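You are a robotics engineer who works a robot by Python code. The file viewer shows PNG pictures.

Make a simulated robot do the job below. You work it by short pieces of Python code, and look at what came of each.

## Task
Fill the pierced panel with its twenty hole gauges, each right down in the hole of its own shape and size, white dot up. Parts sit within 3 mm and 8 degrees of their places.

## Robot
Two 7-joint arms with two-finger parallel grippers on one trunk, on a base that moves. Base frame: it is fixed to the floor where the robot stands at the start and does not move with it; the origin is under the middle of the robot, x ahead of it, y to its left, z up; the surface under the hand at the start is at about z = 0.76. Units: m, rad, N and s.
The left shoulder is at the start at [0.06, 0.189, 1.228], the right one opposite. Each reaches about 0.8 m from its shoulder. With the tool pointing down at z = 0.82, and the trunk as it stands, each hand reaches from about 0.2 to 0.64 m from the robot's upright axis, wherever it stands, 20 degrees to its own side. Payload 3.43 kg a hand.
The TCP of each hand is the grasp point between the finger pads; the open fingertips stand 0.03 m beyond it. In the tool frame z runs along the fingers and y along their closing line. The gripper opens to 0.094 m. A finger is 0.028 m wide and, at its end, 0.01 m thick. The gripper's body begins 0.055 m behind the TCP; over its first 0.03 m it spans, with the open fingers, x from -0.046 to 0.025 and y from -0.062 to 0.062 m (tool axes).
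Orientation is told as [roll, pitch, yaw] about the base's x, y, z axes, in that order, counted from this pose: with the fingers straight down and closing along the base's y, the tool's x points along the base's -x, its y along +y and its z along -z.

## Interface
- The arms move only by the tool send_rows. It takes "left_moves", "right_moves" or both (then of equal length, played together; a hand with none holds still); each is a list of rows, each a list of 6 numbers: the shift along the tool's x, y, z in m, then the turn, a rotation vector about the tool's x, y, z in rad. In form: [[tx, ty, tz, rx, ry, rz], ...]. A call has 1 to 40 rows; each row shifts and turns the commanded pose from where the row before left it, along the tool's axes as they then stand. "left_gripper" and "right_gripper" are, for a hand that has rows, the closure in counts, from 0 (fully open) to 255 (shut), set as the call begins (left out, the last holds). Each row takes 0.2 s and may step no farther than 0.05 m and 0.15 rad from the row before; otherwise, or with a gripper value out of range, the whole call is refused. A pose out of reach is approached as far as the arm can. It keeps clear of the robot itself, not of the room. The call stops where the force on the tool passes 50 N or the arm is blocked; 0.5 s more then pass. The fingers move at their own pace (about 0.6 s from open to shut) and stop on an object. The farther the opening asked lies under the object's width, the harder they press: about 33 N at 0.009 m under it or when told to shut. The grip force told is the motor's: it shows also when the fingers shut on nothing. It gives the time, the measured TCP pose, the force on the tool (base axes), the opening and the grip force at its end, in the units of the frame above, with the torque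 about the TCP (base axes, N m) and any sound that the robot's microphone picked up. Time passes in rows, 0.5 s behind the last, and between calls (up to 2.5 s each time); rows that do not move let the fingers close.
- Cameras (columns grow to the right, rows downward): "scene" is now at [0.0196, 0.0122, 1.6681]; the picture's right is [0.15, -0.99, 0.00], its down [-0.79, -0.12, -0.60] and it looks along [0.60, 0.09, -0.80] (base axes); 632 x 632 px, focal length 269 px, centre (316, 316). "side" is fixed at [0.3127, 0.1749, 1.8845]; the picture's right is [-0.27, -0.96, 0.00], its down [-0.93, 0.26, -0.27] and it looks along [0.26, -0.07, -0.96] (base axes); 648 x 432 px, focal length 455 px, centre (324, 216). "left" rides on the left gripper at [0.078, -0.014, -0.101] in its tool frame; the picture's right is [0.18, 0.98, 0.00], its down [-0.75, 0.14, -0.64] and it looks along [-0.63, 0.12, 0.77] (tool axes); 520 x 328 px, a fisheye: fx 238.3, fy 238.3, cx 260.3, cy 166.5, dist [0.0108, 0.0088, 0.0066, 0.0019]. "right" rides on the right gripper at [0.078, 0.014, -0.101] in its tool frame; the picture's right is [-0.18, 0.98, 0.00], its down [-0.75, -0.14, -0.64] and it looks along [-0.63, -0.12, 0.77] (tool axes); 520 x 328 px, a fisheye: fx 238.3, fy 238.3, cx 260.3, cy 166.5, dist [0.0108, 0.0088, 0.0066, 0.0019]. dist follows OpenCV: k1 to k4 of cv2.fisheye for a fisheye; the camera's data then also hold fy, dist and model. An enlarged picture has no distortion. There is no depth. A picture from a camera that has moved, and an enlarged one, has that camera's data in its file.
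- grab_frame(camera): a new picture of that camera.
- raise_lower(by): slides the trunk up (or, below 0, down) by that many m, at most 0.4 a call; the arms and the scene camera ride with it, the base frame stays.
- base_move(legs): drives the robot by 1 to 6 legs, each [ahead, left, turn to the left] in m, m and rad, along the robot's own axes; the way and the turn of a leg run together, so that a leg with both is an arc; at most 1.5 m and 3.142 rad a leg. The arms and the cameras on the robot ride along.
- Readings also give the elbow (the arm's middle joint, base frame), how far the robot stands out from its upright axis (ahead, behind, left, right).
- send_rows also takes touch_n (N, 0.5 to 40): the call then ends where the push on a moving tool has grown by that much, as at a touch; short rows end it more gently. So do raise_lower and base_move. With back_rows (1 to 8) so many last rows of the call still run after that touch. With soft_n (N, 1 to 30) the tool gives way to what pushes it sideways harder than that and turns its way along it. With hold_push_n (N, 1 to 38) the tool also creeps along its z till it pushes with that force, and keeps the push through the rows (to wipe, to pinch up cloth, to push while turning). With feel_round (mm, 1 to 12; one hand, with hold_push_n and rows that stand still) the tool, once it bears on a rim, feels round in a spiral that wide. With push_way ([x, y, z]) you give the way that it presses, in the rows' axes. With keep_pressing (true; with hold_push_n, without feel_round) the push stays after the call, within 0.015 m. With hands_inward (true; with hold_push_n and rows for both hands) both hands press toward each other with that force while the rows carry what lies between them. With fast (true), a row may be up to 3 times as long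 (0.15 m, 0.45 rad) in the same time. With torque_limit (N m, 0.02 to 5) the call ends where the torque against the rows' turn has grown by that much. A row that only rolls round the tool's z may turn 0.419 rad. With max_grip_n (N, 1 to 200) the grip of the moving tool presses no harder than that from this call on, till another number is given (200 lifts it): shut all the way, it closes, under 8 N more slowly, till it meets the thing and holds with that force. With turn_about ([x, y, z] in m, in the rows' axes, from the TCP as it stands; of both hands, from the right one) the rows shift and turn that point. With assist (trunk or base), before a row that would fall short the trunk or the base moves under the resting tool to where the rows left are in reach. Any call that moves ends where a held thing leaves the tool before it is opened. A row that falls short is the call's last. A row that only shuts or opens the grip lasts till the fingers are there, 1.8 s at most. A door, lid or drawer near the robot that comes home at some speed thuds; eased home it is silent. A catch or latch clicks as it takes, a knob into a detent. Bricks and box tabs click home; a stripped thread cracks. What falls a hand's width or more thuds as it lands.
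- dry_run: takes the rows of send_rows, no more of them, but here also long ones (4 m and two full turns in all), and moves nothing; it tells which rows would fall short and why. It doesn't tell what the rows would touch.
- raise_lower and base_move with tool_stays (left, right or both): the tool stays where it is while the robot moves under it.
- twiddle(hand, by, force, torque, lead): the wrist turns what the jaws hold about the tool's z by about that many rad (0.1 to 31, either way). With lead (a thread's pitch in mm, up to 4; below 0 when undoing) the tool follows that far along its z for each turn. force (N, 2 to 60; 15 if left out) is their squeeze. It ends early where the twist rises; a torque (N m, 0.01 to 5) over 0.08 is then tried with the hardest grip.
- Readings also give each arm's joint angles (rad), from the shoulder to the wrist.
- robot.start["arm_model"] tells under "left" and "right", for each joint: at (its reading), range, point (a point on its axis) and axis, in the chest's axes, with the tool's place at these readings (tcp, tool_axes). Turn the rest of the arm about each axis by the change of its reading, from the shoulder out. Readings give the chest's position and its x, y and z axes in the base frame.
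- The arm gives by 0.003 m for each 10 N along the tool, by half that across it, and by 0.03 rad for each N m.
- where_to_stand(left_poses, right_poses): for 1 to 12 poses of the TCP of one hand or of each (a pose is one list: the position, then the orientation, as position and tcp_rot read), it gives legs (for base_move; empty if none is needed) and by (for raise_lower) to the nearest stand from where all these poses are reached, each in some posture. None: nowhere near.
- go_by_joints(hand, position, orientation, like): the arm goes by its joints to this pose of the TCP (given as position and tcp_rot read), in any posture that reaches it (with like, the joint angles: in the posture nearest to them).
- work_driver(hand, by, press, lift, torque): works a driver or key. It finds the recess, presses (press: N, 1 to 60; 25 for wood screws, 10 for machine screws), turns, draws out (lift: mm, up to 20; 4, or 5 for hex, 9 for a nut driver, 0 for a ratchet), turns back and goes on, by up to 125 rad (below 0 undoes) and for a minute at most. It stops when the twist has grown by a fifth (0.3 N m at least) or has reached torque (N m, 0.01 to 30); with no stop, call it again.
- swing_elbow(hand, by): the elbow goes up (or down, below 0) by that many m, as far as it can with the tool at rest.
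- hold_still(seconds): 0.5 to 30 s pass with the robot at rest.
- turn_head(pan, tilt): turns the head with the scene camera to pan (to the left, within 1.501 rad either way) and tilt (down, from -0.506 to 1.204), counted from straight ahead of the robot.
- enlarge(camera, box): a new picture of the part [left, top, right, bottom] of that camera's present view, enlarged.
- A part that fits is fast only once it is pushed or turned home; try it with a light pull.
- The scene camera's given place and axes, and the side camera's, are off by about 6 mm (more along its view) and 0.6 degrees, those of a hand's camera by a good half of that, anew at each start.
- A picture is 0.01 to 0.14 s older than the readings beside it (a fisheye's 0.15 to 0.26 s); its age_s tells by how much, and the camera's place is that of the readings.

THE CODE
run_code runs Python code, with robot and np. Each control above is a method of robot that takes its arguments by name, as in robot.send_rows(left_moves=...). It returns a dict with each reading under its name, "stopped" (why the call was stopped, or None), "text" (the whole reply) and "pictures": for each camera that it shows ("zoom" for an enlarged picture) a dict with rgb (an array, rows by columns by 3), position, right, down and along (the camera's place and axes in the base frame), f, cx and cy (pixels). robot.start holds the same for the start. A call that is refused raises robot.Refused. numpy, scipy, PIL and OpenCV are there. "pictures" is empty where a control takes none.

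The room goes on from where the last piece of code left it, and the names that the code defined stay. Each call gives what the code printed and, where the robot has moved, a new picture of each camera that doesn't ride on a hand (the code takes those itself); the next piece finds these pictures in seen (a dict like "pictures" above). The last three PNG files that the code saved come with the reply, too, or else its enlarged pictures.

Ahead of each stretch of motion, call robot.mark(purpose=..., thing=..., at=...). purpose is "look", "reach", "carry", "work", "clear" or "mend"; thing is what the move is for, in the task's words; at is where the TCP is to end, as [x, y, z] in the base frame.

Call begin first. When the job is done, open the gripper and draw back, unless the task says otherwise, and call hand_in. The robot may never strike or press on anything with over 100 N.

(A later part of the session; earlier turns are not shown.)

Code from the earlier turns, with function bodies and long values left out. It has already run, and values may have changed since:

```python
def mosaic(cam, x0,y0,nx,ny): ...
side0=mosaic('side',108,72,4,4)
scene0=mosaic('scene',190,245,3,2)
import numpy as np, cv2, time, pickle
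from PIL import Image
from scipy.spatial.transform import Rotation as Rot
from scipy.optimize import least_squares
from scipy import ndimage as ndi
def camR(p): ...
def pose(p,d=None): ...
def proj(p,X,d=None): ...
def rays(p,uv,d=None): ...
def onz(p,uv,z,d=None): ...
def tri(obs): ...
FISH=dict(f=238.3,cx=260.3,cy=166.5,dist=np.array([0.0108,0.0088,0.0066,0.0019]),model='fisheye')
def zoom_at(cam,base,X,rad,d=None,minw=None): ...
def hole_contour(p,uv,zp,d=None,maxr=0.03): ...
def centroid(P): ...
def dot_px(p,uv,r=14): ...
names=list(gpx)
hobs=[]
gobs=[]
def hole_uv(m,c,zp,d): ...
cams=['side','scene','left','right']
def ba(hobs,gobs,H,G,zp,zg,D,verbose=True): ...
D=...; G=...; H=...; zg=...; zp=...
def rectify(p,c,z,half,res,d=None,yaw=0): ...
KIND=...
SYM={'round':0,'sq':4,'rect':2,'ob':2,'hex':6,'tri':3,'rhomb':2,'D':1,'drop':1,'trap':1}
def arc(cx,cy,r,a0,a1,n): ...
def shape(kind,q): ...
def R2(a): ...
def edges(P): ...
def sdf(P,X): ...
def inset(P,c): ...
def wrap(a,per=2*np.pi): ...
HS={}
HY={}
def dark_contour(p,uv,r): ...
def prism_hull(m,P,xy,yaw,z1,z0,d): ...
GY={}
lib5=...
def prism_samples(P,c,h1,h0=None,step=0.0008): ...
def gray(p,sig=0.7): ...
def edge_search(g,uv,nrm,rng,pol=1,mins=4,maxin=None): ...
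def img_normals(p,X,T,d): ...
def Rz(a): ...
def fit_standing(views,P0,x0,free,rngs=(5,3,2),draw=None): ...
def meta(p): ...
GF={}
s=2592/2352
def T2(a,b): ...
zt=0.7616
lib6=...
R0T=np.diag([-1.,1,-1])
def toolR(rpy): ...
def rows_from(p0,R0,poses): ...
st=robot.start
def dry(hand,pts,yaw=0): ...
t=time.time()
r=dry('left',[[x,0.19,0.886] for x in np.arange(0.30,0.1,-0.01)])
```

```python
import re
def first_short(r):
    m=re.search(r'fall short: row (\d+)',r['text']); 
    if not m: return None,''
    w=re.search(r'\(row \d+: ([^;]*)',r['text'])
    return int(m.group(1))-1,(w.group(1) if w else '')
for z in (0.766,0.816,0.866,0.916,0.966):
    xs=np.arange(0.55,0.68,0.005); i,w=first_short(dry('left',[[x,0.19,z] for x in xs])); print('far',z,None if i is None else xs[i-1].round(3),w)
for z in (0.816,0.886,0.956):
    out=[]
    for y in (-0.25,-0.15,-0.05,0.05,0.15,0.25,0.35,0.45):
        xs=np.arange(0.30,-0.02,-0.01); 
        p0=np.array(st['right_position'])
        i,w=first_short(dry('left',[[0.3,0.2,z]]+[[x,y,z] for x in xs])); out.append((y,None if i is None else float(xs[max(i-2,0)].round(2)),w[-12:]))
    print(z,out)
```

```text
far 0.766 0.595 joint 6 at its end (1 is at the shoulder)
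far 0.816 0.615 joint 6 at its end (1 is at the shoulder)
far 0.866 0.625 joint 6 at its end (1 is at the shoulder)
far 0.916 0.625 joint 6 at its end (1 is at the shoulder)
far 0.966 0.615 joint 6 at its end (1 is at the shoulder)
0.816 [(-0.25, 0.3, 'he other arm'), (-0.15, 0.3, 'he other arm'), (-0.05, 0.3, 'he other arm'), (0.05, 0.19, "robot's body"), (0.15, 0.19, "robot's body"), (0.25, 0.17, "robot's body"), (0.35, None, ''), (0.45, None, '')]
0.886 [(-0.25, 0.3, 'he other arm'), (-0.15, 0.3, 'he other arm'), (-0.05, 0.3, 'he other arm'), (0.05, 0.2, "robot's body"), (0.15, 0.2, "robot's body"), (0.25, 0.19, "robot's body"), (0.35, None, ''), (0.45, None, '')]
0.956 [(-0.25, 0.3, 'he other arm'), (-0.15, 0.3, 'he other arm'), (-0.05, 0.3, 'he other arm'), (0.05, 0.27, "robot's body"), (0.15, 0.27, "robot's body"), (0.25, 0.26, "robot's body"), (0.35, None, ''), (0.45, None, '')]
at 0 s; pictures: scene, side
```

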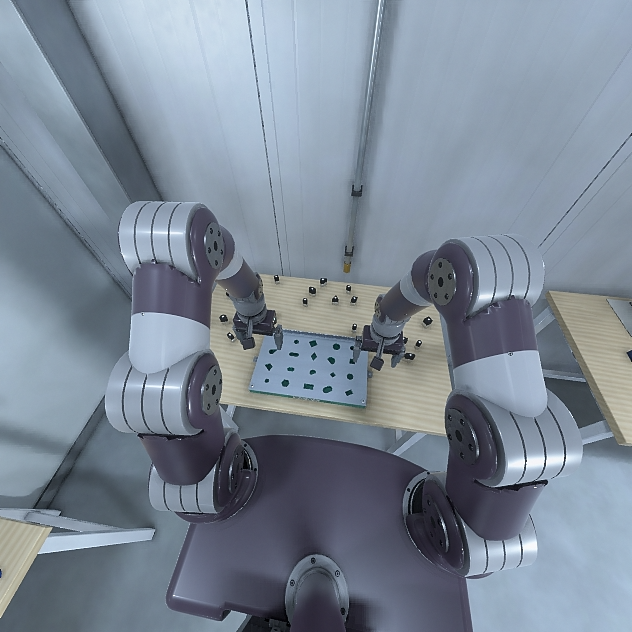

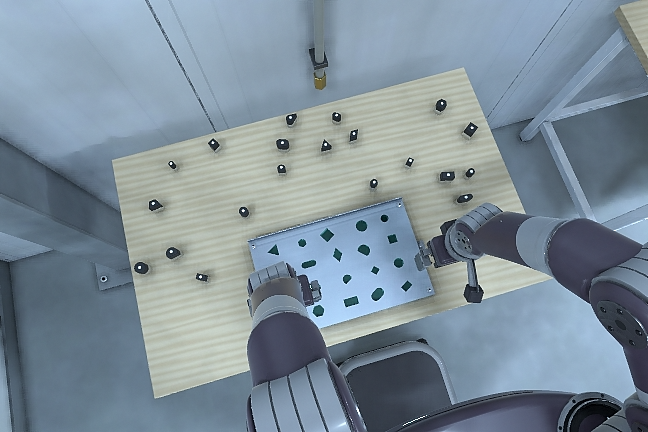

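```python
def vline(a,b):
    t1,v1=rays(side0,np.array(a)*s,D['side']); t2,v2=rays(scene0,np.array(b,float),D['scene'])
    l=np.linalg.solve(np.c_[v1[:2],-v2[:2]],(t2-t1)[:2]); return (t1+l[0]*v1)[:2].round(4)
print('seam',vline((590,325),(558,186)),vline((418,0),(536,0)),vline((657,305),(605,190)))
print('pipe',vline((1153,15),(951,90)))
print('wall/floor',onz(side0,np.array([[2090,315],[2320,252]])*s,0,D['side']).round(3))
a=robot.enlarge(camera='side',box=[268,36,376,108])['pictures']['zoom']
b=robot.enlarge(camera='scene',box=[296,180,401,285])['pictures']['zoom']
c=robot.enlarge(camera='side',box=[405,210,513,282])['pictures']['zoom']
pa,pb,pc=a,b,c
```

```text
seam [0.9707 0.3271] [0.9989 0.3341] [0.9938 0.2931]
pipe [0.9635 0.0095]
wall/floor [[ 0.995 -0.798 -0.   ]
 [ 0.997 -1.004  0.   ]]
at 0 s; pictures: 146_zoom.png, 147_zoom.png, 148_zoom.png
```

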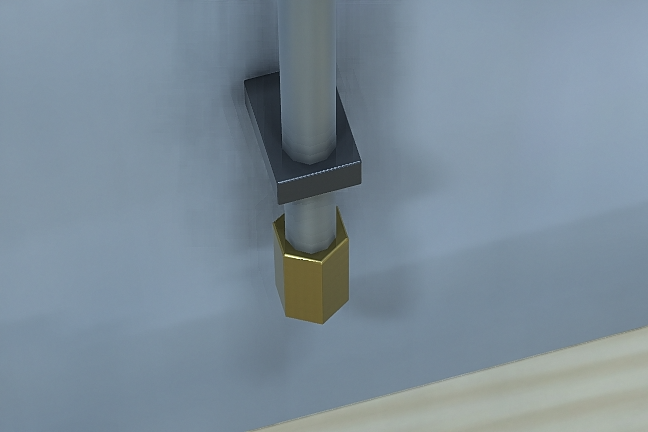

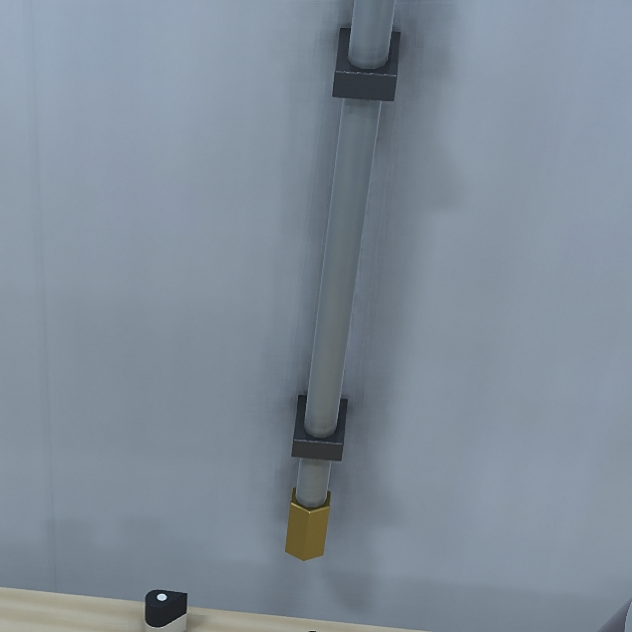

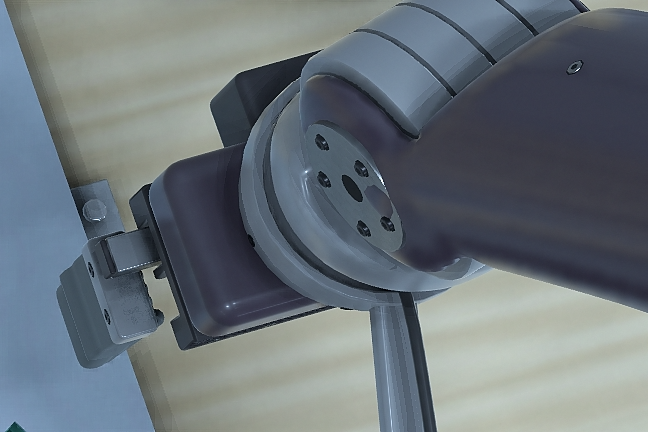

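```python
a=robot.enlarge(camera='right',box=[60,0,460,60])['pictures']['zoom']; print(meta(a))
b=robot.enlarge(camera='scene',box=[170,380,480,500])['pictures']['zoom']
c=robot.enlarge(camera='left',box=[120,0,400,40])['pictures']['zoom']; print(meta(c))
```

```text
{'position': array([ 0.3252, -0.0774,  1.1197]), 'right': array([ 1.834e-01,  9.830e-01, -1.000e-04]), 'down': array([ 0.7541, -0.1406,  0.6415]), 'along': array([ 0.6307, -0.1176, -0.7671]), 'f': 191.7, 'cx': 260.5, 'cy': 410.9, 'age_s': 0.198}
{'position': array([0.3223, 0.2126, 1.1385]), 'right': array([-0.1857,  0.9826, -0.001 ]), 'down': array([0.7543, 0.1432, 0.6407]), 'along': array([ 0.6297,  0.1182, -0.7677]), 'f': 323.0, 'cx': 260.6, 'cy': 508.9, 'age_s': 0.24}
at 0 s; pictures: 149_zoom.png, 150_zoom.png, 151_zoom.png
```

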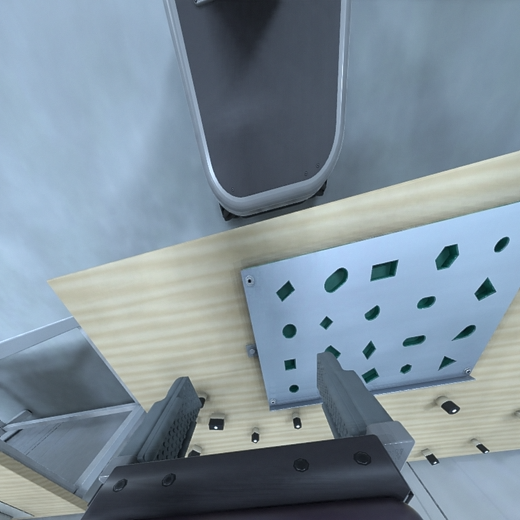

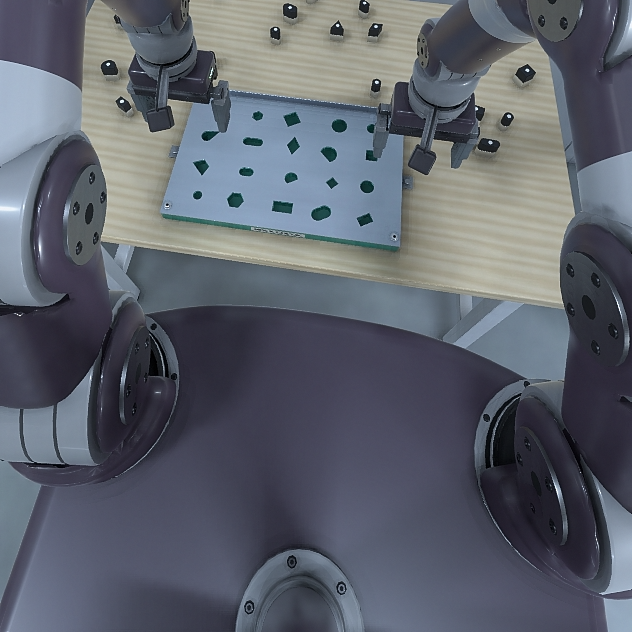

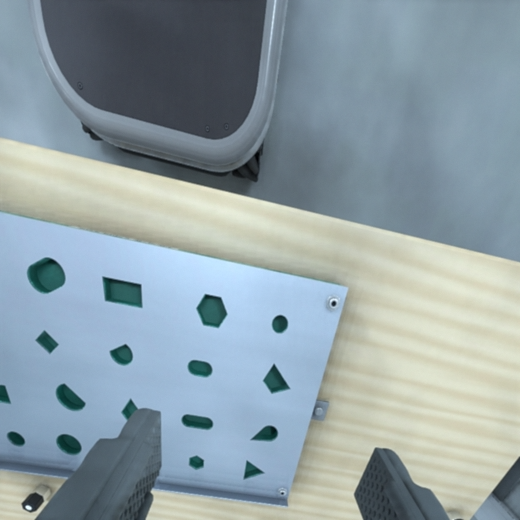

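```python
for z in (0.2,0.3): print(onz(a,np.array([[200,3],[275,210],[200,140],[345,120]]),z,D['right']).round(3).tolist())
b1=robot.enlarge(camera='scene',box=[365,380,470,485])['pictures']['zoom']
b2=robot.enlarge(camera='scene',box=[170,360,275,465])['pictures']['zoom']
b3=robot.enlarge(camera='scene',box=[490,280,632,480])['pictures']['zoom']
```

```text
[[-0.113, -0.126, 0.2], [0.237, -0.004, 0.2], [0.061, -0.196, 0.2], [0.102, 0.208, 0.2]]
[[-0.065, -0.121, 0.3], [0.247, -0.012, 0.3], [0.09, -0.183, 0.3], [0.126, 0.177, 0.3]]
at 0 s; pictures: 152_zoom.png, 153_zoom.png, 154_zoom.png
```

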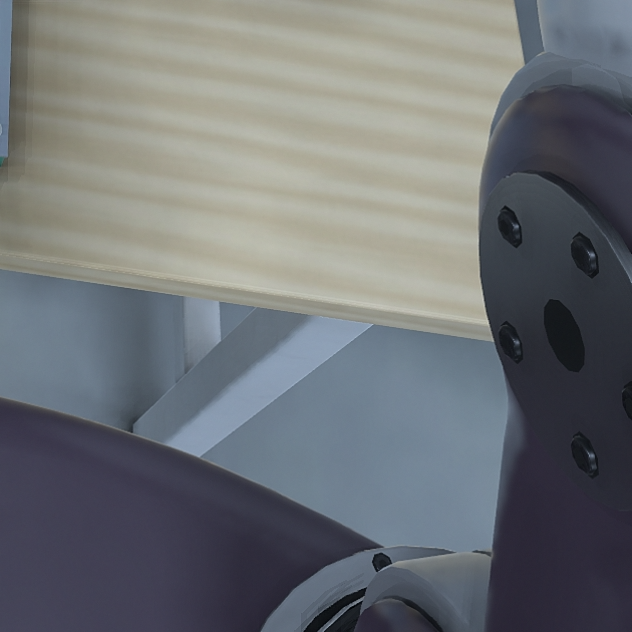

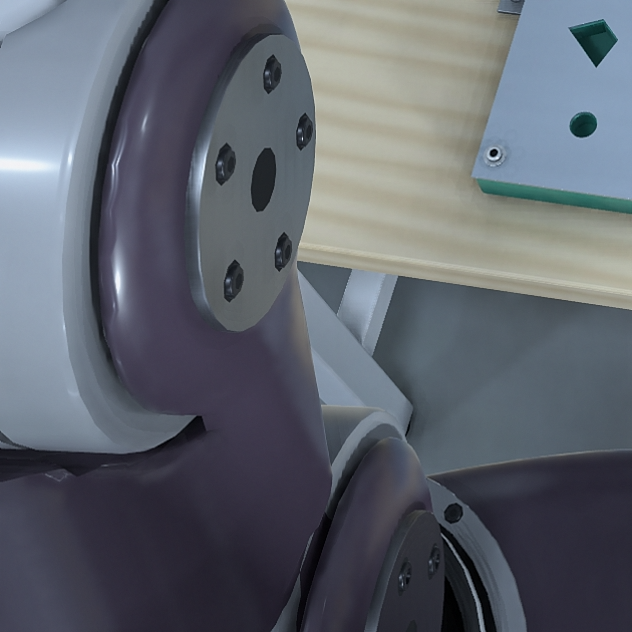

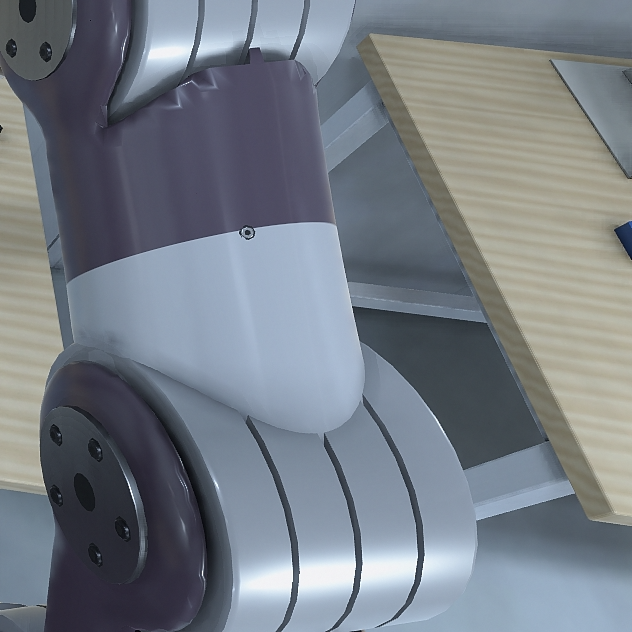

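```python
Ds=D['scene']
print('legs',onz(b1,np.array([[133,425]]),0.02,Ds).round(3),onz(b2,np.array([[413,410]]),0.02,Ds).round(3))
for z in (0.1,0.15,0.2,0.25): print(z,'side stretchers',onz(b1,np.array([[187,300],[220,310],[187,368]]),z,Ds).round(3)[:,:2].tolist(),onz(b2,np.array([[385,275],[352,272]]),z,Ds).round(3)[:,:2].tolist(),'neighbour cross',onz(b3,np.array([[352,290],[485,302]]),z,Ds).round(3)[:,:2].tolist())
print('neighbour top',onz(b3,np.array([[370,34],[607,514]]),0.76,Ds).round(3))
print('side cam: neighbour',onz(robot.start['pictures']['side'],np.array([[548,122],[590,222],[523,140]]),0.17,D['side']).round(3))
b4=robot.enlarge(camera='right',box=[10,70,130,200])['pictures']['zoom']
```

```text
legs [[ 0.386 -0.334  0.02 ]] [[0.375 0.523 0.02 ]]
0.1 side stretchers [[0.482, -0.367], [0.477, -0.397], [0.423, -0.366]] [[0.474, 0.566], [0.472, 0.598]] neighbour cross [[0.978, -1.299], [0.991, -1.551]]
0.15 side stretchers [[0.467, -0.355], [0.463, -0.384], [0.41, -0.354]] [[0.46, 0.548], [0.458, 0.58]] neighbour cross [[0.948, -1.257], [0.96, -1.502]]
0.2 side stretchers [[0.453, -0.343], [0.449, -0.371], [0.397, -0.342]] [[0.445, 0.53], [0.443, 0.561]] neighbour cross [[0.917, -1.215], [0.929, -1.452]]
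0.25 side stretchers [[0.438, -0.331], [0.434, -0.358], [0.385, -0.329]] [[0.431, 0.513], [0.429, 0.542]] neighbour cross [[0.887, -1.174], [0.899, -1.402]]
neighbour top [[ 1.009 -0.914  0.76 ]
 [ 0.359 -0.913  0.76 ]]
side cam: neighbour [[ 0.903 -0.947  0.17 ]
 [ 0.462 -0.935  0.17 ]
 [ 0.856 -0.816  0.17 ]]
at 0 s; pictures: 155_zoom.png
```

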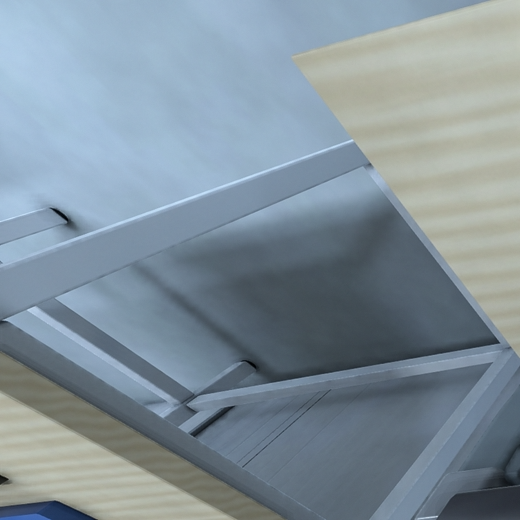

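```python
robot.mark(purpose='reach',thing='the far hole gauges',at=[0.69,0.227,1.037])
r=robot.base_move(legs=[[0.292,0.0,0.0]]); print(r['text']); last=r
```

```text
clock: 2.5
left_position: [0.6912, 0.2266, 1.036]
left_tcp_rot: [0.001, 0.005, -0.002]
left_contact_force: [-0.5, 0.4, -0.4]
left_moment: [-0.03, -0.01, 0.01]
left_grip_width: 0.0939
left_grip_force: 0.1
left_joint angles: [0.112, 0.372, 0.363, 1.951, 0.0, 0.457, -0.112]
left_elbow: [0.5388, 0.2061, 1.4684]
right_position: [0.6951, -0.093, 1.0169]
right_tcp_rot: [0.001, 0.004, -0.002]
right_contact_force: [0.7, 0.4, 0.4]
right_moment: [0.0, 0.0, -0.02]
right_grip_width: 0.0942
right_grip_force: 0.2
right_joint angles: [-0.274, 0.473, 0.328, 1.908, 0.0, 0.433, 0.274]
right_elbow: [0.5532, -0.1293, 1.455]
trunk travel left (down, up): [-0.8, 0.19]
robot x, y, heading: [0.2895, -0.0006, 0.002]
stands out: [0.455, 0.23, 0.289, 0.269]
chest position: [0.2935, 0.0001, 1.227]
chest axes: [[1.0, -0.0015, -0.0027], [0.0015, 1.0, -0.0004], [0.0027, 0.0004, 1.0]]
head pan, tilt: [0.148, 0.923]
at 3 s; pictures: scene, side
```

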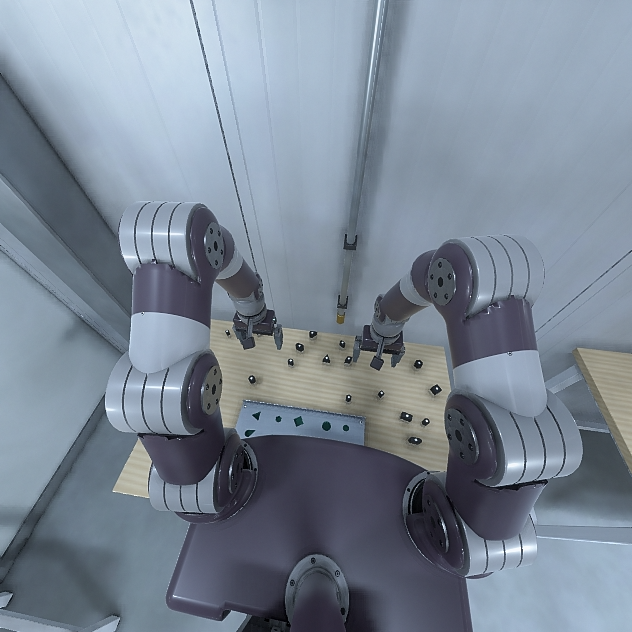

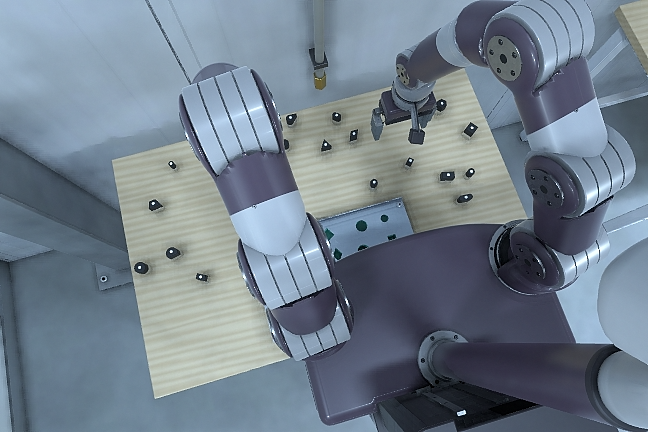

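```python
lib7='''
taken=set(); filled=set(); VIEWS={}
def in_view(cam,base,X,tcp,Rt,margin=14):
    q=dict(meta(base)); q.update(FISH); uv=proj(q,X,D[cam])
    if not(margin<uv[0]<520-margin and margin<uv[1]<328-margin): return False
    if np.hypot(uv[0]-260,uv[1]-166)>250: return False
    c=(np.array(base['position'])-tcp)@Rt; x=(X-tcp)@Rt
    s=(-0.05-c[2])/(x[2]-c[2]); b=c+s*(x-c)
    return b[0]>0.030 or abs(b[1])>0.07
def survey(cam,r,vid,maxd=0.5,nmax=14):
    base=robot.grab_frame(camera=cam)['pictures'][cam]
    tcp=np.array(r[cam+'_position']); Rt=toolR(r[cam+'_tcp_rot']); VIEWS[vid]=(cam,tcp,Rt)
    cand=[('g',k,G[k]) for k in names if k not in taken]+[('h',k,H[k]) for k in names if k not in filled]
    cand=[c for c in cand if in_view(cam,base,c[2],tcp,Rt) and np.linalg.norm(c[2]-base['position'])<maxd]
    cand.sort(key=lambda c:np.linalg.norm(c[2]-base['position'])); got=[]
    for t,k,X in cand:
        if len(got)>=nmax: break
        p=zoom_at(cam,base,X,0.03,D[cam],minw=30); uv=proj(p,X,D[cam]); sc=p['f']/np.dot(X-p['position'],p['along'])
        if t=='g':
            d=dot_px(p,uv,r=int(0.011*sc)+6)
            if d is None: continue
            e=onz(p,d[:2],X[2],D[cam])-X
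            if np.linalg.norm(e)>0.005: continue
            gobs.append((cam,vid,k,meta(p),d[:2]))
        else:
            c=hole_contour(p,uv,zp,D[cam])
            if c is None: continue
            P=onz(p,c,zp,D[cam])[:,:2]; cc,A=centroid(P); e=cc-X[:2]
            if np.abs(sdf(HS[k],(P-cc)@R2(HY[k]))).max()>0.0007: continue
            hobs.append((cam,vid,k,meta(p),c))
        got.append((t,k,(e[:2]*1000).round(1).tolist()))
    print(vid,got); return base
def ba2(sp=0.0003,sr=0.001):
    global D,zp,zg,H,G,DV
    vids=sorted({o[1] for o in hobs+gobs})
    ho=[(c,v,k,m,hole_uv(m,cc,zp,D[c]+DV.get(v,0))[0]) for c,v,k,m,cc in hobs]
    x0=np.r_[np.concatenate([D[c] for c in cams]),zp,zg,np.concatenate([H[k][:2] for k in names]),np.concatenate([G[k][:2] for k in names]),np.zeros(6*len(vids))]
    allo=[(cams.index(c),vids.index(v),names.index(k),m,uv) for c,v,k,m,uv in ho]+[(cams.index(c),vids.index(v),20+names.index(k),m,uv) for c,v,k,m,uv in gobs]
    ci,vi,li=[np.array([o[j] for o in allo]) for j in range(3)]
    Rm=np.array([camR(o[3]) for o in allo]); tm=np.array([o[3]['position'] for o in allo]); F=np.array([o[3]['f'] for o in allo]); C=np.array([[o[3]['cx'],o[3]['cy']] for o in allo]); UV=np.array([o[4] for o in allo])
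    sig=np.where(ci<2,0.2,np.maximum(0.3,F/2500))[:,None]
    def f(x):
        d=x[:24].reshape(4,6)[ci]+x[106:].reshape(-1,6)[vi]
        X=np.c_[x[26:106].reshape(40,2),np.repeat(x[24:26],20)][li]
        Y=np.einsum('ni,nij->nj',X-tm,Rm)-d[:,:3]; Y=Rot.from_rotvec(d[:,3:]).inv().apply(Y)
        r=(C+F[:,None]*Y[:,:2]/Y[:,2:]-UV)/sig
        pr=x[:24].reshape(4,6)/(np.array([1,1,.55,.55])[:,None]*np.array([.004,.004,.006,.007,.007,.007]))
        return np.r_[r.ravel(),pr.ravel(),(x[106:].reshape(-1,6)/np.array([sp]*3+[sr]*3)).ravel()]
    s=least_squares(f,x0,x_scale=0.001,loss='soft_l1',f_scale=1.5); x=s.x
    D={c:x[6*i:6*i+6].copy() for i,c in enumerate(cams)}; zp,zg=x[24],x[25]
    oldG=G
    H={k:np.r_[x[26+2*i:28+2*i],zp] for i,k in enumerate(names)}; G={k:np.r_[x[66+2*i:68+2*i],zg] for i,k in enumerate(names)}
    for k in names: GF[k][:3]+=G[k]-oldG[k]
    DV={v:x[106+6*i:112+6*i].copy() for i,v in enumerate(vids)}
    r=f(x)[:2*len(allo)].reshape(-1,2)*sig
    cov=np.linalg.inv(s.jac.T@s.jac); sd=np.sqrt(np.diag(cov))
    print('zp zg',round(zp,5),round(zg,5),'+-',sd[24].round(4))
    for i,c in enumerate(cams): print(c,(D[c]*1000).round(1),'+-',(sd[6*i:6*i+6]*1000).round(1))
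    for i,v in enumerate(vids): print(' ',v,(DV[v]*1000).round(2),'n',(vi==i).sum(),'rms',r[vi==i].std().round(2))
'''
open('lib7.py','w').write(lib7); exec(lib7); DV={}
Lb=survey('left',last,'left1',maxd=0.55); Rb=survey('right',last,'right1',maxd=0.55)
ba2()
Image.fromarray(np.vstack([Lb['rgb'],Rb['rgb']])).save('a.png')
```

```text
left1 [('g', 'roundL', [0.9, -0.6]), ('g', 'dS', [0.6, -0.8]), ('g', 'ovalL', [0.3, -1.0]), ('g', 'tri', [0.1, -1.0]), ('g', 'hexS', [-0.1, -0.9]), ('g', 'dL', [1.5, -0.5]), ('g', 'sqM', [0.6, -1.3]), ('g', 'drop', [1.1, 1.9]), ('g', 'rhomb', [0.0, -1.0]), ('g', 'trap', [1.3, -1.2]), ('g', 'ovalS', [-0.1, -1.2]), ('g', 'roundXL', [1.8, -0.6])]
right1 [('g', 'hexS', [1.5, -0.2]), ('g', 'sqS', [1.3, -0.0]), ('g', 'rectL', [1.3, 0.2]), ('g', 'rhomb', [1.3, -0.4]), ('g', 'tri', [1.4, -0.5]), ('g', 'roundM', [1.3, 0.4]), ('g', 'ovalS', [1.3, -0.4]), ('g', 'sqL', [0.9, 0.4]), ('g', 'dS', [1.8, -0.5]), ('g', 'ovalL', [1.7, -0.5]), ('g', 'drop', [1.2, -0.5])]
zp zg 0.78195 0.80027 +- 0.0021
side [-0.7 -0.4 -9.2 -2.2 -5.  -0. ] +- [1.9 2.  2.4 1.5 1.4 1.5]
scene [-1.3 -5.5 -0.9 -0.1 -1.5 -3.1] +- [1.8 1.7 2.4 1.2 1.3 1.4]
left [-2.6 -0.6 -0.9  1.   3.2  7.7] +- [1.7 1.6 2.2 1.1 1.2 1.3]
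right [ 1.4 -1.8  1.9 -3.7  5.6  3. ] +- [1.7 1.6 2.2 1.1 1.1 1.3]
  left0 [ 0.01 -0.02 -0.13  0.66 -0.95  0.93] n 16 rms 0.24
  left1 [-0.05  0.01  0.13 -0.57  1.32 -0.51] n 12 rms 2.78
  right0 [ 0.01 -0.02  0.2  -0.34 -0.12  0.6 ] n 16 rms 0.18
  right1 [ 0.01 -0.01 -0.18  0.13  0.41 -0.39] n 11 rms 0.27
  scene0 [-0.01 -0.02 -0.   -0.   -0.03 -0.06] n 29 rms 0.04
  side0 [-0.   -0.   -0.02 -0.04 -0.09 -0.  ] n 36 rms 0.05
at 3 s; pictures: a.png
```

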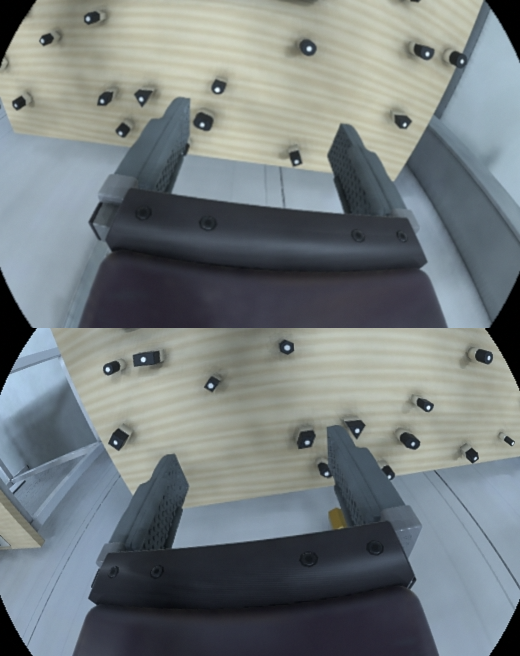

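```python
gobs=[o for o in gobs if not(o[1]=='left1' and o[2]=='drop')]; ba2()
lib8='''
def meas(r,h): return np.array(r[h+'_position']),toolR(r[h+'_tcp_rot'])
def yaw_of(R): return np.arctan2(-R[0,1],R[1,1])
def counts(w): return int(round(np.clip(255*(1-w/0.094),0,255)))
def prof(t,n,ramp):
    """0..1 with smooth ramps, t in rows"""
    ramp=min(ramp,n/2); t=np.clip(t,0,n); v=1/(n-ramp)
    a=lambda u: v*(u/2-ramp/(2*np.pi)*np.sin(np.pi*u/ramp))
    return a(t) if t<ramp else (1-a(n-t) if t>n-ramp else v*(t-ramp/2))
def path(p0,R0,p1,R1,zc=None,nmin=0,via=None,dyaw=None):
    """up to zc, across, down: blended. returns list of poses"""
    p0=np.array(p0);p1=np.array(p1)
    y0=yaw_of(R0); dy=wrap(yaw_of(R1)-y0) if dyaw is None else dyaw
    T0=Rot.from_matrix(Rz(-y0)@R0@R0T).as_rotvec(); T1=Rot.from_matrix(Rz(-yaw_of(R1))@R1@R0T).as_rotvec()
    if zc is None: zc=max(p0[2],p1[2])
    up=max(0,zc-p0[2]); dn=p0[2]+up-p1[2]
    ctrl=(p0[:2]+p1[:2])/2 if via is None else 2*np.array(via)-(p0[:2]+p1[:2])/2
    u=np.linspace(0,1,200)[:,None]; B=(1-u)**2*p0[:2]+2*u*(1-u)*ctrl+u**2*p1[:2]
    S=np.r_[0,np.cumsum(np.linalg.norm(np.diff(B,axis=0),axis=1))]; dist=S[-1]
    n1=0 if up<0.002 else 2.2+up/0.035; n3=0 if dn<0.002 else 2.4+dn/0.04
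    n2=max(dist/0.044,abs(dy)/0.135,1.0)+2
    ta=0.62*n1
    td=max(ta+n2-0.45*n3,n1) if dn<0.08 else max(ta+n2+2.0-n3,n1)
    Tt=max(n1,ta+n2,td+n3); N=max(int(np.ceil(Tt)),nmin)
    while True:
        out=[]
        for i in range(1,N+1):
            t=i*Tt/N; s=prof(t-ta,n2,2)
            z=p0[2]+(up*prof(t,n1,1.6) if n1 else up*i/N)-(dn*prof(t-td,n3,2) if n3 else dn*i/N)
            xy=[np.interp(s*dist,S,B[:,j]) for j in(0,1)] if dist>1e-6 else p0[:2]
            out.append((np.r_[xy,z],Rz(y0+dy*s)@Rot.from_rotvec(T0+(T1-T0)*i/N).as_matrix()@R0T))
        rw=np.array(rows_from(p0,R0,out))
        if np.linalg.norm(rw[:,:3],axis=1).max()<0.049 and np.linalg.norm(rw[:,3:],axis=1).max()<0.148: return out
        N+=1
LOG=[]
def send(paths,grip={},check=True,**kw):
    global last
    a={}
    for h,ps in paths.items(): a[h+'_moves']=rows_from(*CMD[h],ps)
    if check:
        t=robot.dry_run(**a)['text']
        if 'fall short' in t: raise RuntimeError('dry run: '+t)
    for h,g in grip.items(): a[h+'_gripper']=g
    r=robot.send_rows(**a,**kw); last=r
    for h,ps in paths.items():
        p,R=meas(r,h); CMD[h]=ps[-1]
        e=(p-CMD[h][0])*1000; er=Rot.from_matrix(R@CMD[h][1].T).as_rotvec()*1000
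        LOG.append((h,CMD[h],p,R,r[h+'_joint angles']))
        print(f"{h} n{len(ps)} t{r['clock']} at {p} yaw {np.degrees(yaw_of(R)):.1f} err {e.round(1)} {er.round(0)} F {r[h+'_contact_force']} w {r[h+'_grip_width']} g {r[h+'_grip_force']}")
    if r['stopped']: print('STOPPED:',r['stopped'])
    for key in r:
        if 'sound' in key or 'heard' in key or 'short' in key: print(key,r[key])
    return r
def travel(goals,grip={},**kw):
    ps={h:path(*CMD[h],np.array(g[0]),toolR([0,0,g[1]]),**(g[2] if len(g)>2 else {})) for h,g in goals.items()}
    n=max(map(len,ps.values()))
    ps={h:(p if len(p)==n else path(*CMD[h],np.array(goals[h][0]),toolR([0,0,goals[h][1]]),nmin=n,**(goals[h][2] if len(goals[h])>2 else {}))) for h,p in ps.items()}
    return send(ps,grip,**kw)
def gauge_poly(k): return inset(HS[k],0.00095)
def gwidth(k,phi):
    n=np.array([-np.sin(phi),np.cos(phi)]); d=gauge_poly(k)@n; return d.max()-d.min(),(d.max()+d.min())/2
'''
open('lib8.py','w').write(lib8); exec(lib8)
CMD={h:(np.array(last[h+'_position']),toolR(last[h+'_tcp_rot'])) for h in('left','right')}
ZH=zg+0.05
gl=[*GF['roundXL'][:2],ZH]; gr=[*GF['roundM'][:2],ZH]
ps=path(*CMD['left'],np.array(gl),toolR([0,0,0.7])); print(np.array([p for p,R in ps]).round(3))
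robot.mark(purpose='reach',thing='the largest round gauge (left hand) and the 18 mm round gauge (right hand)',at=[float(x) for x in gl])
r=travel({'left':(gl,0.7),'right':(gr,-0.5)},grip={'left':counts(0.027+0.018),'right':counts(0.018+0.018)})
print(r['text'])
```

```text
zp zg 0.78195 0.80025 +- 0.0021
side [-1.  -0.6 -9.1 -2.4 -4.6 -0. ] +- [1.8 2.  2.4 1.5 1.4 1.5]
scene [-1.4 -5.6 -1.  -0.3 -1.3 -3.1] +- [1.7 1.7 2.4 1.2 1.3 1.4]
left [-2.6 -0.7 -0.9  1.   3.   7.6] +- [1.7 1.6 2.2 1.1 1.2 1.4]
right [ 1.3 -1.8  1.9 -3.4  5.5  3. ] +- [1.6 1.6 2.2 1.1 1.1 1.3]
  left0 [-0.   -0.01 -0.13  0.67 -0.96  0.99] n 16 rms 0.24
  left1 [-0.04 -0.    0.12 -0.58  1.31 -0.55] n 11 rms 0.14
  right0 [ 0.01 -0.02  0.19 -0.38 -0.11  0.63] n 16 rms 0.18
  right1 [ 0.01 -0.01 -0.17  0.17  0.39 -0.42] n 11 rms 0.25
  scene0 [-0.01 -0.02 -0.   -0.01 -0.03 -0.06] n 29 rms 0.04
  side0 [-0.01 -0.   -0.02 -0.05 -0.09 -0.  ] n 36 rms 0.04
[[0.69  0.231 1.036]
 [0.684 0.253 1.036]
 [0.675 0.286 1.036]
 [0.665 0.32  1.036]
 [0.656 0.354 1.036]
 [0.646 0.387 1.036]
 [0.637 0.421 1.034]
 [0.627 0.455 1.018]
 [0.618 0.489 0.99 ]
 [0.608 0.523 0.961]
 [0.6   0.553 0.931]
 [0.596 0.565 0.902]
 [0.596 0.565 0.873]
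 [0.596 0.565 0.854]
 [0.596 0.565 0.85 ]]
left n15 t6.7 at [0.5948 0.5644 0.8519] yaw 40.3 err [-1.4 -0.7  1.6] [-4. -1.  3.] F [-0.7, 0.2, -0.7] w 0.0455 g 0.1
right n15 t6.7 at [ 0.6097 -0.2938  0.8531] yaw -28.4 err [-1.2  0.2  2.8] [ 2. -2.  5.] F [1.0, -1.0, 0.3] w 0.0362 g 0.1
clock: 6.7
left_position: [0.5948, 0.5644, 0.8519]
left_tcp_rot: [-0.004, 0.002, 0.703]
left_contact_force: [-0.7, 0.2, -0.7]
left_moment: [0.02, -0.04, 0.01]
left_grip_width: 0.0455
left_grip_force: 0.1
left_joint angles: [0.998, 1.089, 0.339, 1.288, 0.012, 0.428, -0.307]
left_elbow: [0.5136, 0.4409, 1.2893]
right_position: [0.6097, -0.2938, 0.8531]
right_tcp_rot: [0.003, -0.001, -0.495]
right_contact_force: [1.0, -1.0, 0.3]
right_moment: [0.01, 0.0, 0.0]
right_grip_width: 0.0362
right_grip_force: 0.1
right_joint angles: [0.389, 0.791, 0.621, 1.845, -0.028, -0.117, 0.133]
right_elbow: [0.6048, -0.2946, 1.3301]
left joints allow a turn about the tool's z of: [2.618, -3.316]
right joints allow a turn about the tool's z of: [5.76, -5.934]
trunk travel left (down, up): [-0.8, 0.19]
robot x, y, heading: [0.2895, -0.0006, 0.002]
stands out: [0.397, 0.23, 0.619, 0.355]
chest position: [0.293, 0.001, 1.2273]
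chest axes: [[1.0, -0.0014, -0.0014], [0.0014, 1.0, -0.0008], [0.0014, 0.0008, 1.0]]
head pan, tilt: [0.148, 0.923]
at 7 s; pictures: scene, side
```

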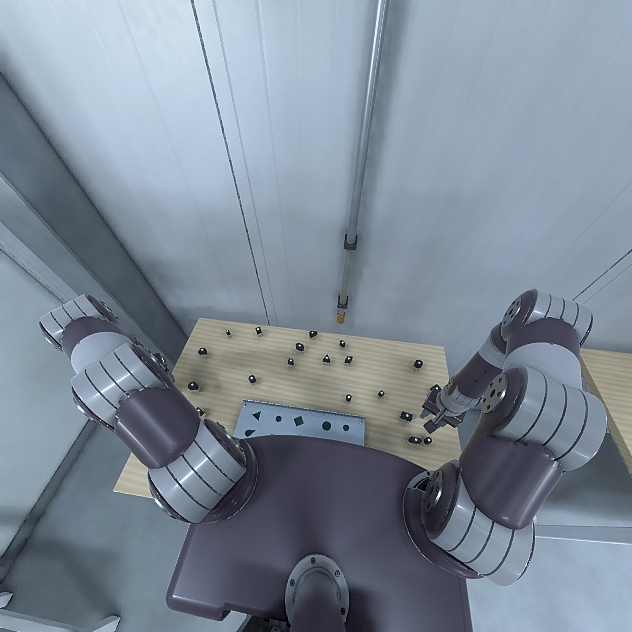

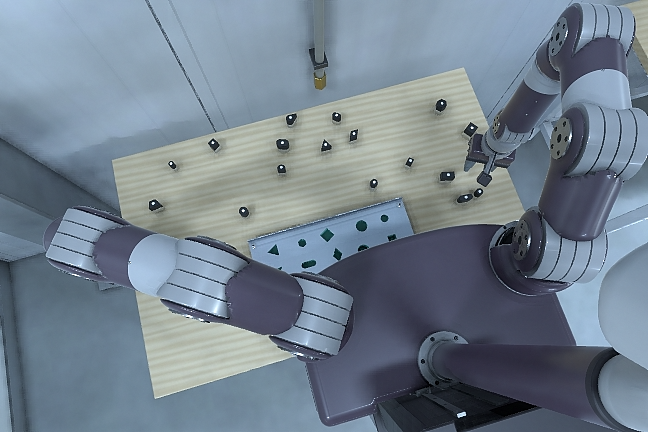

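```python
Lb=survey('left',last,'left2',maxd=0.4); Rb=survey('right',last,'right2',maxd=0.4)
ba2()
zL=zoom_at('left',Lb,G['roundXL'],0.045,D['left'],minw=40); zR=zoom_at('right',Rb,G['roundM'],0.045,D['right'],minw=40)
print(meta(zL))
Image.fromarray(np.vstack([np.hstack([Lb['rgb'],Rb['rgb']]),np.hstack([zL['rgb'],zR['rgb']])])).save('a.png')
```

```text
left2 [('g', 'roundXL', [-0.7, -3.5])]
right2 [('g', 'rectL', [-2.3, 1.0]), ('g', 'sqS', [-1.8, 1.6])]
zp zg 0.78339 0.80156 +- 0.002
side [-2.4 -1.5 -4.8 -2.8 -3.5  1.6] +- [1.4 1.6 2.1 1.5 1.4 1.5]
scene [-2.6 -6.7  3.2 -0.7 -0.1 -1.7] +- [1.1 1.4 1.8 1.2 1.3 1.4]
left [-3.   0.4 -0.   0.9  2.2  9. ] +- [1.1 1.3 1.6 1.1 1.1 1.3]
right [ 2.9 -1.3  2.7 -3.1  4.3  4.2] +- [0.9 1.3 1.7 1.2 1.1 1.2]
  left0 [ 0.03  0.01  0.1   0.44 -0.82  1.16] n 16 rms 0.25
  left1 [-0.09 -0.86 -0.21  0.44  0.98 -0.66] n 11 rms 0.18
  left2 [ 0.02  0.88  0.09 -0.92  0.04  0.01] n 1 rms 0.08
  right0 [-0.    0.07  0.13 -0.66  0.1   0.85] n 16 rms 0.18
  right1 [-0.51 -0.46 -0.91  1.32  0.1  -0.57] n 11 rms 0.3
  right2 [ 0.71  0.26  0.39 -0.61  0.03  0.03] n 2 rms 0.15
  scene0 [-0.01 -0.03  0.01 -0.01 -0.   -0.03] n 29 rms 0.04
  side0 [-0.01 -0.01 -0.01 -0.05 -0.07  0.03] n 36 rms 0.04
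{'position': array([0.5448, 0.5026, 0.9543]), 'right': array([-0.7737,  0.6335, -0.0058]), 'down': array([0.4831, 0.5958, 0.6415]), 'along': array([ 0.4099,  0.4936, -0.767 ]), 'f': 899.4, 'cx': 254.6, 'cy': 477.1, 'age_s': 0.21}
at 7 s; pictures: a.png
```

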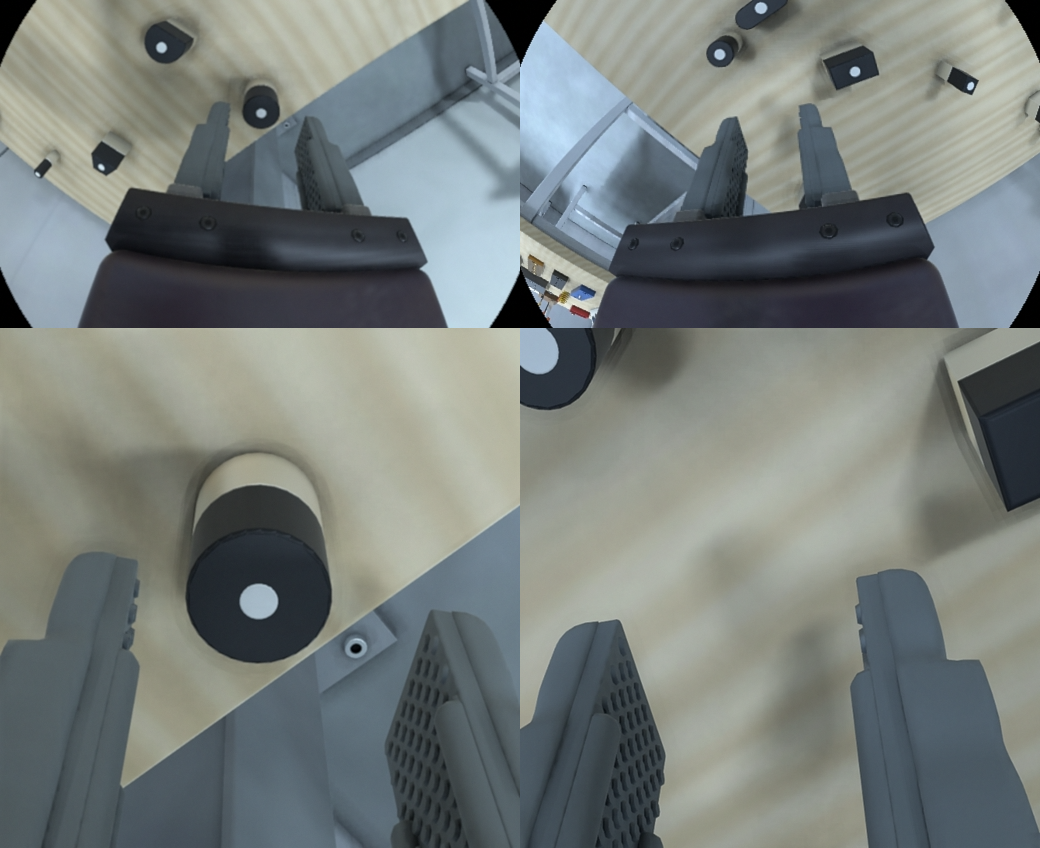

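```python
side1=mosaic('side',108,72,4,3)
im=side1['rgb'].copy()
for k in names:
    uv=proj(side1,G[k],D['side']); d=dot_px(side1,uv,r=16)
    print(k,None if d is None else ((onz(side1,d[:2],zg,D['side'])-G[k])[:2]*1000).round(2))
    cv2.circle(im,tuple(int(x) for x in uv),14,(255,0,0),1)
Image.fromarray(im[100:1000,1700:2500]).save('a.png')
zs={k:zoom_at('left',Lb,G[k],0.03,D['left'],minw=30) for k in('dL','trap','roundS')}
out=[]
for k,p in zs.items():
    im=p['rgb'].copy(); uv=proj(p,G[k],D['left']); cv2.circle(im,tuple(int(x) for x in uv),3,(255,0,0),-1); out.append(im)
Image.fromarray(np.hstack(out)).save('b.png')
```

```text
roundS [ 0.01 -0.1 ]
sqM [ 0.04 -0.1 ]
drop [ 0.08 -0.12]
ovalL [ 0.02 -0.1 ]
dS [-0.01 -0.13]
tri [ 0.04 -0.09]
ovalS [ 0.04 -0.08]
rhomb [ 0.   -0.11]
hexS [ 0.04 -0.11]
sqS [ 0.   -0.14]
hexL [ 0.05 -0.11]
sqL [ 0.07 -0.13]
rectL [ 0.07 -0.08]
roundM None
slot [ 0.04 -0.13]
trap [ 0.01 -0.09]
roundL [ 0.03 -0.1 ]
dL None
roundXL None
rectS None
at 7 s; pictures: a.png, b.png
```

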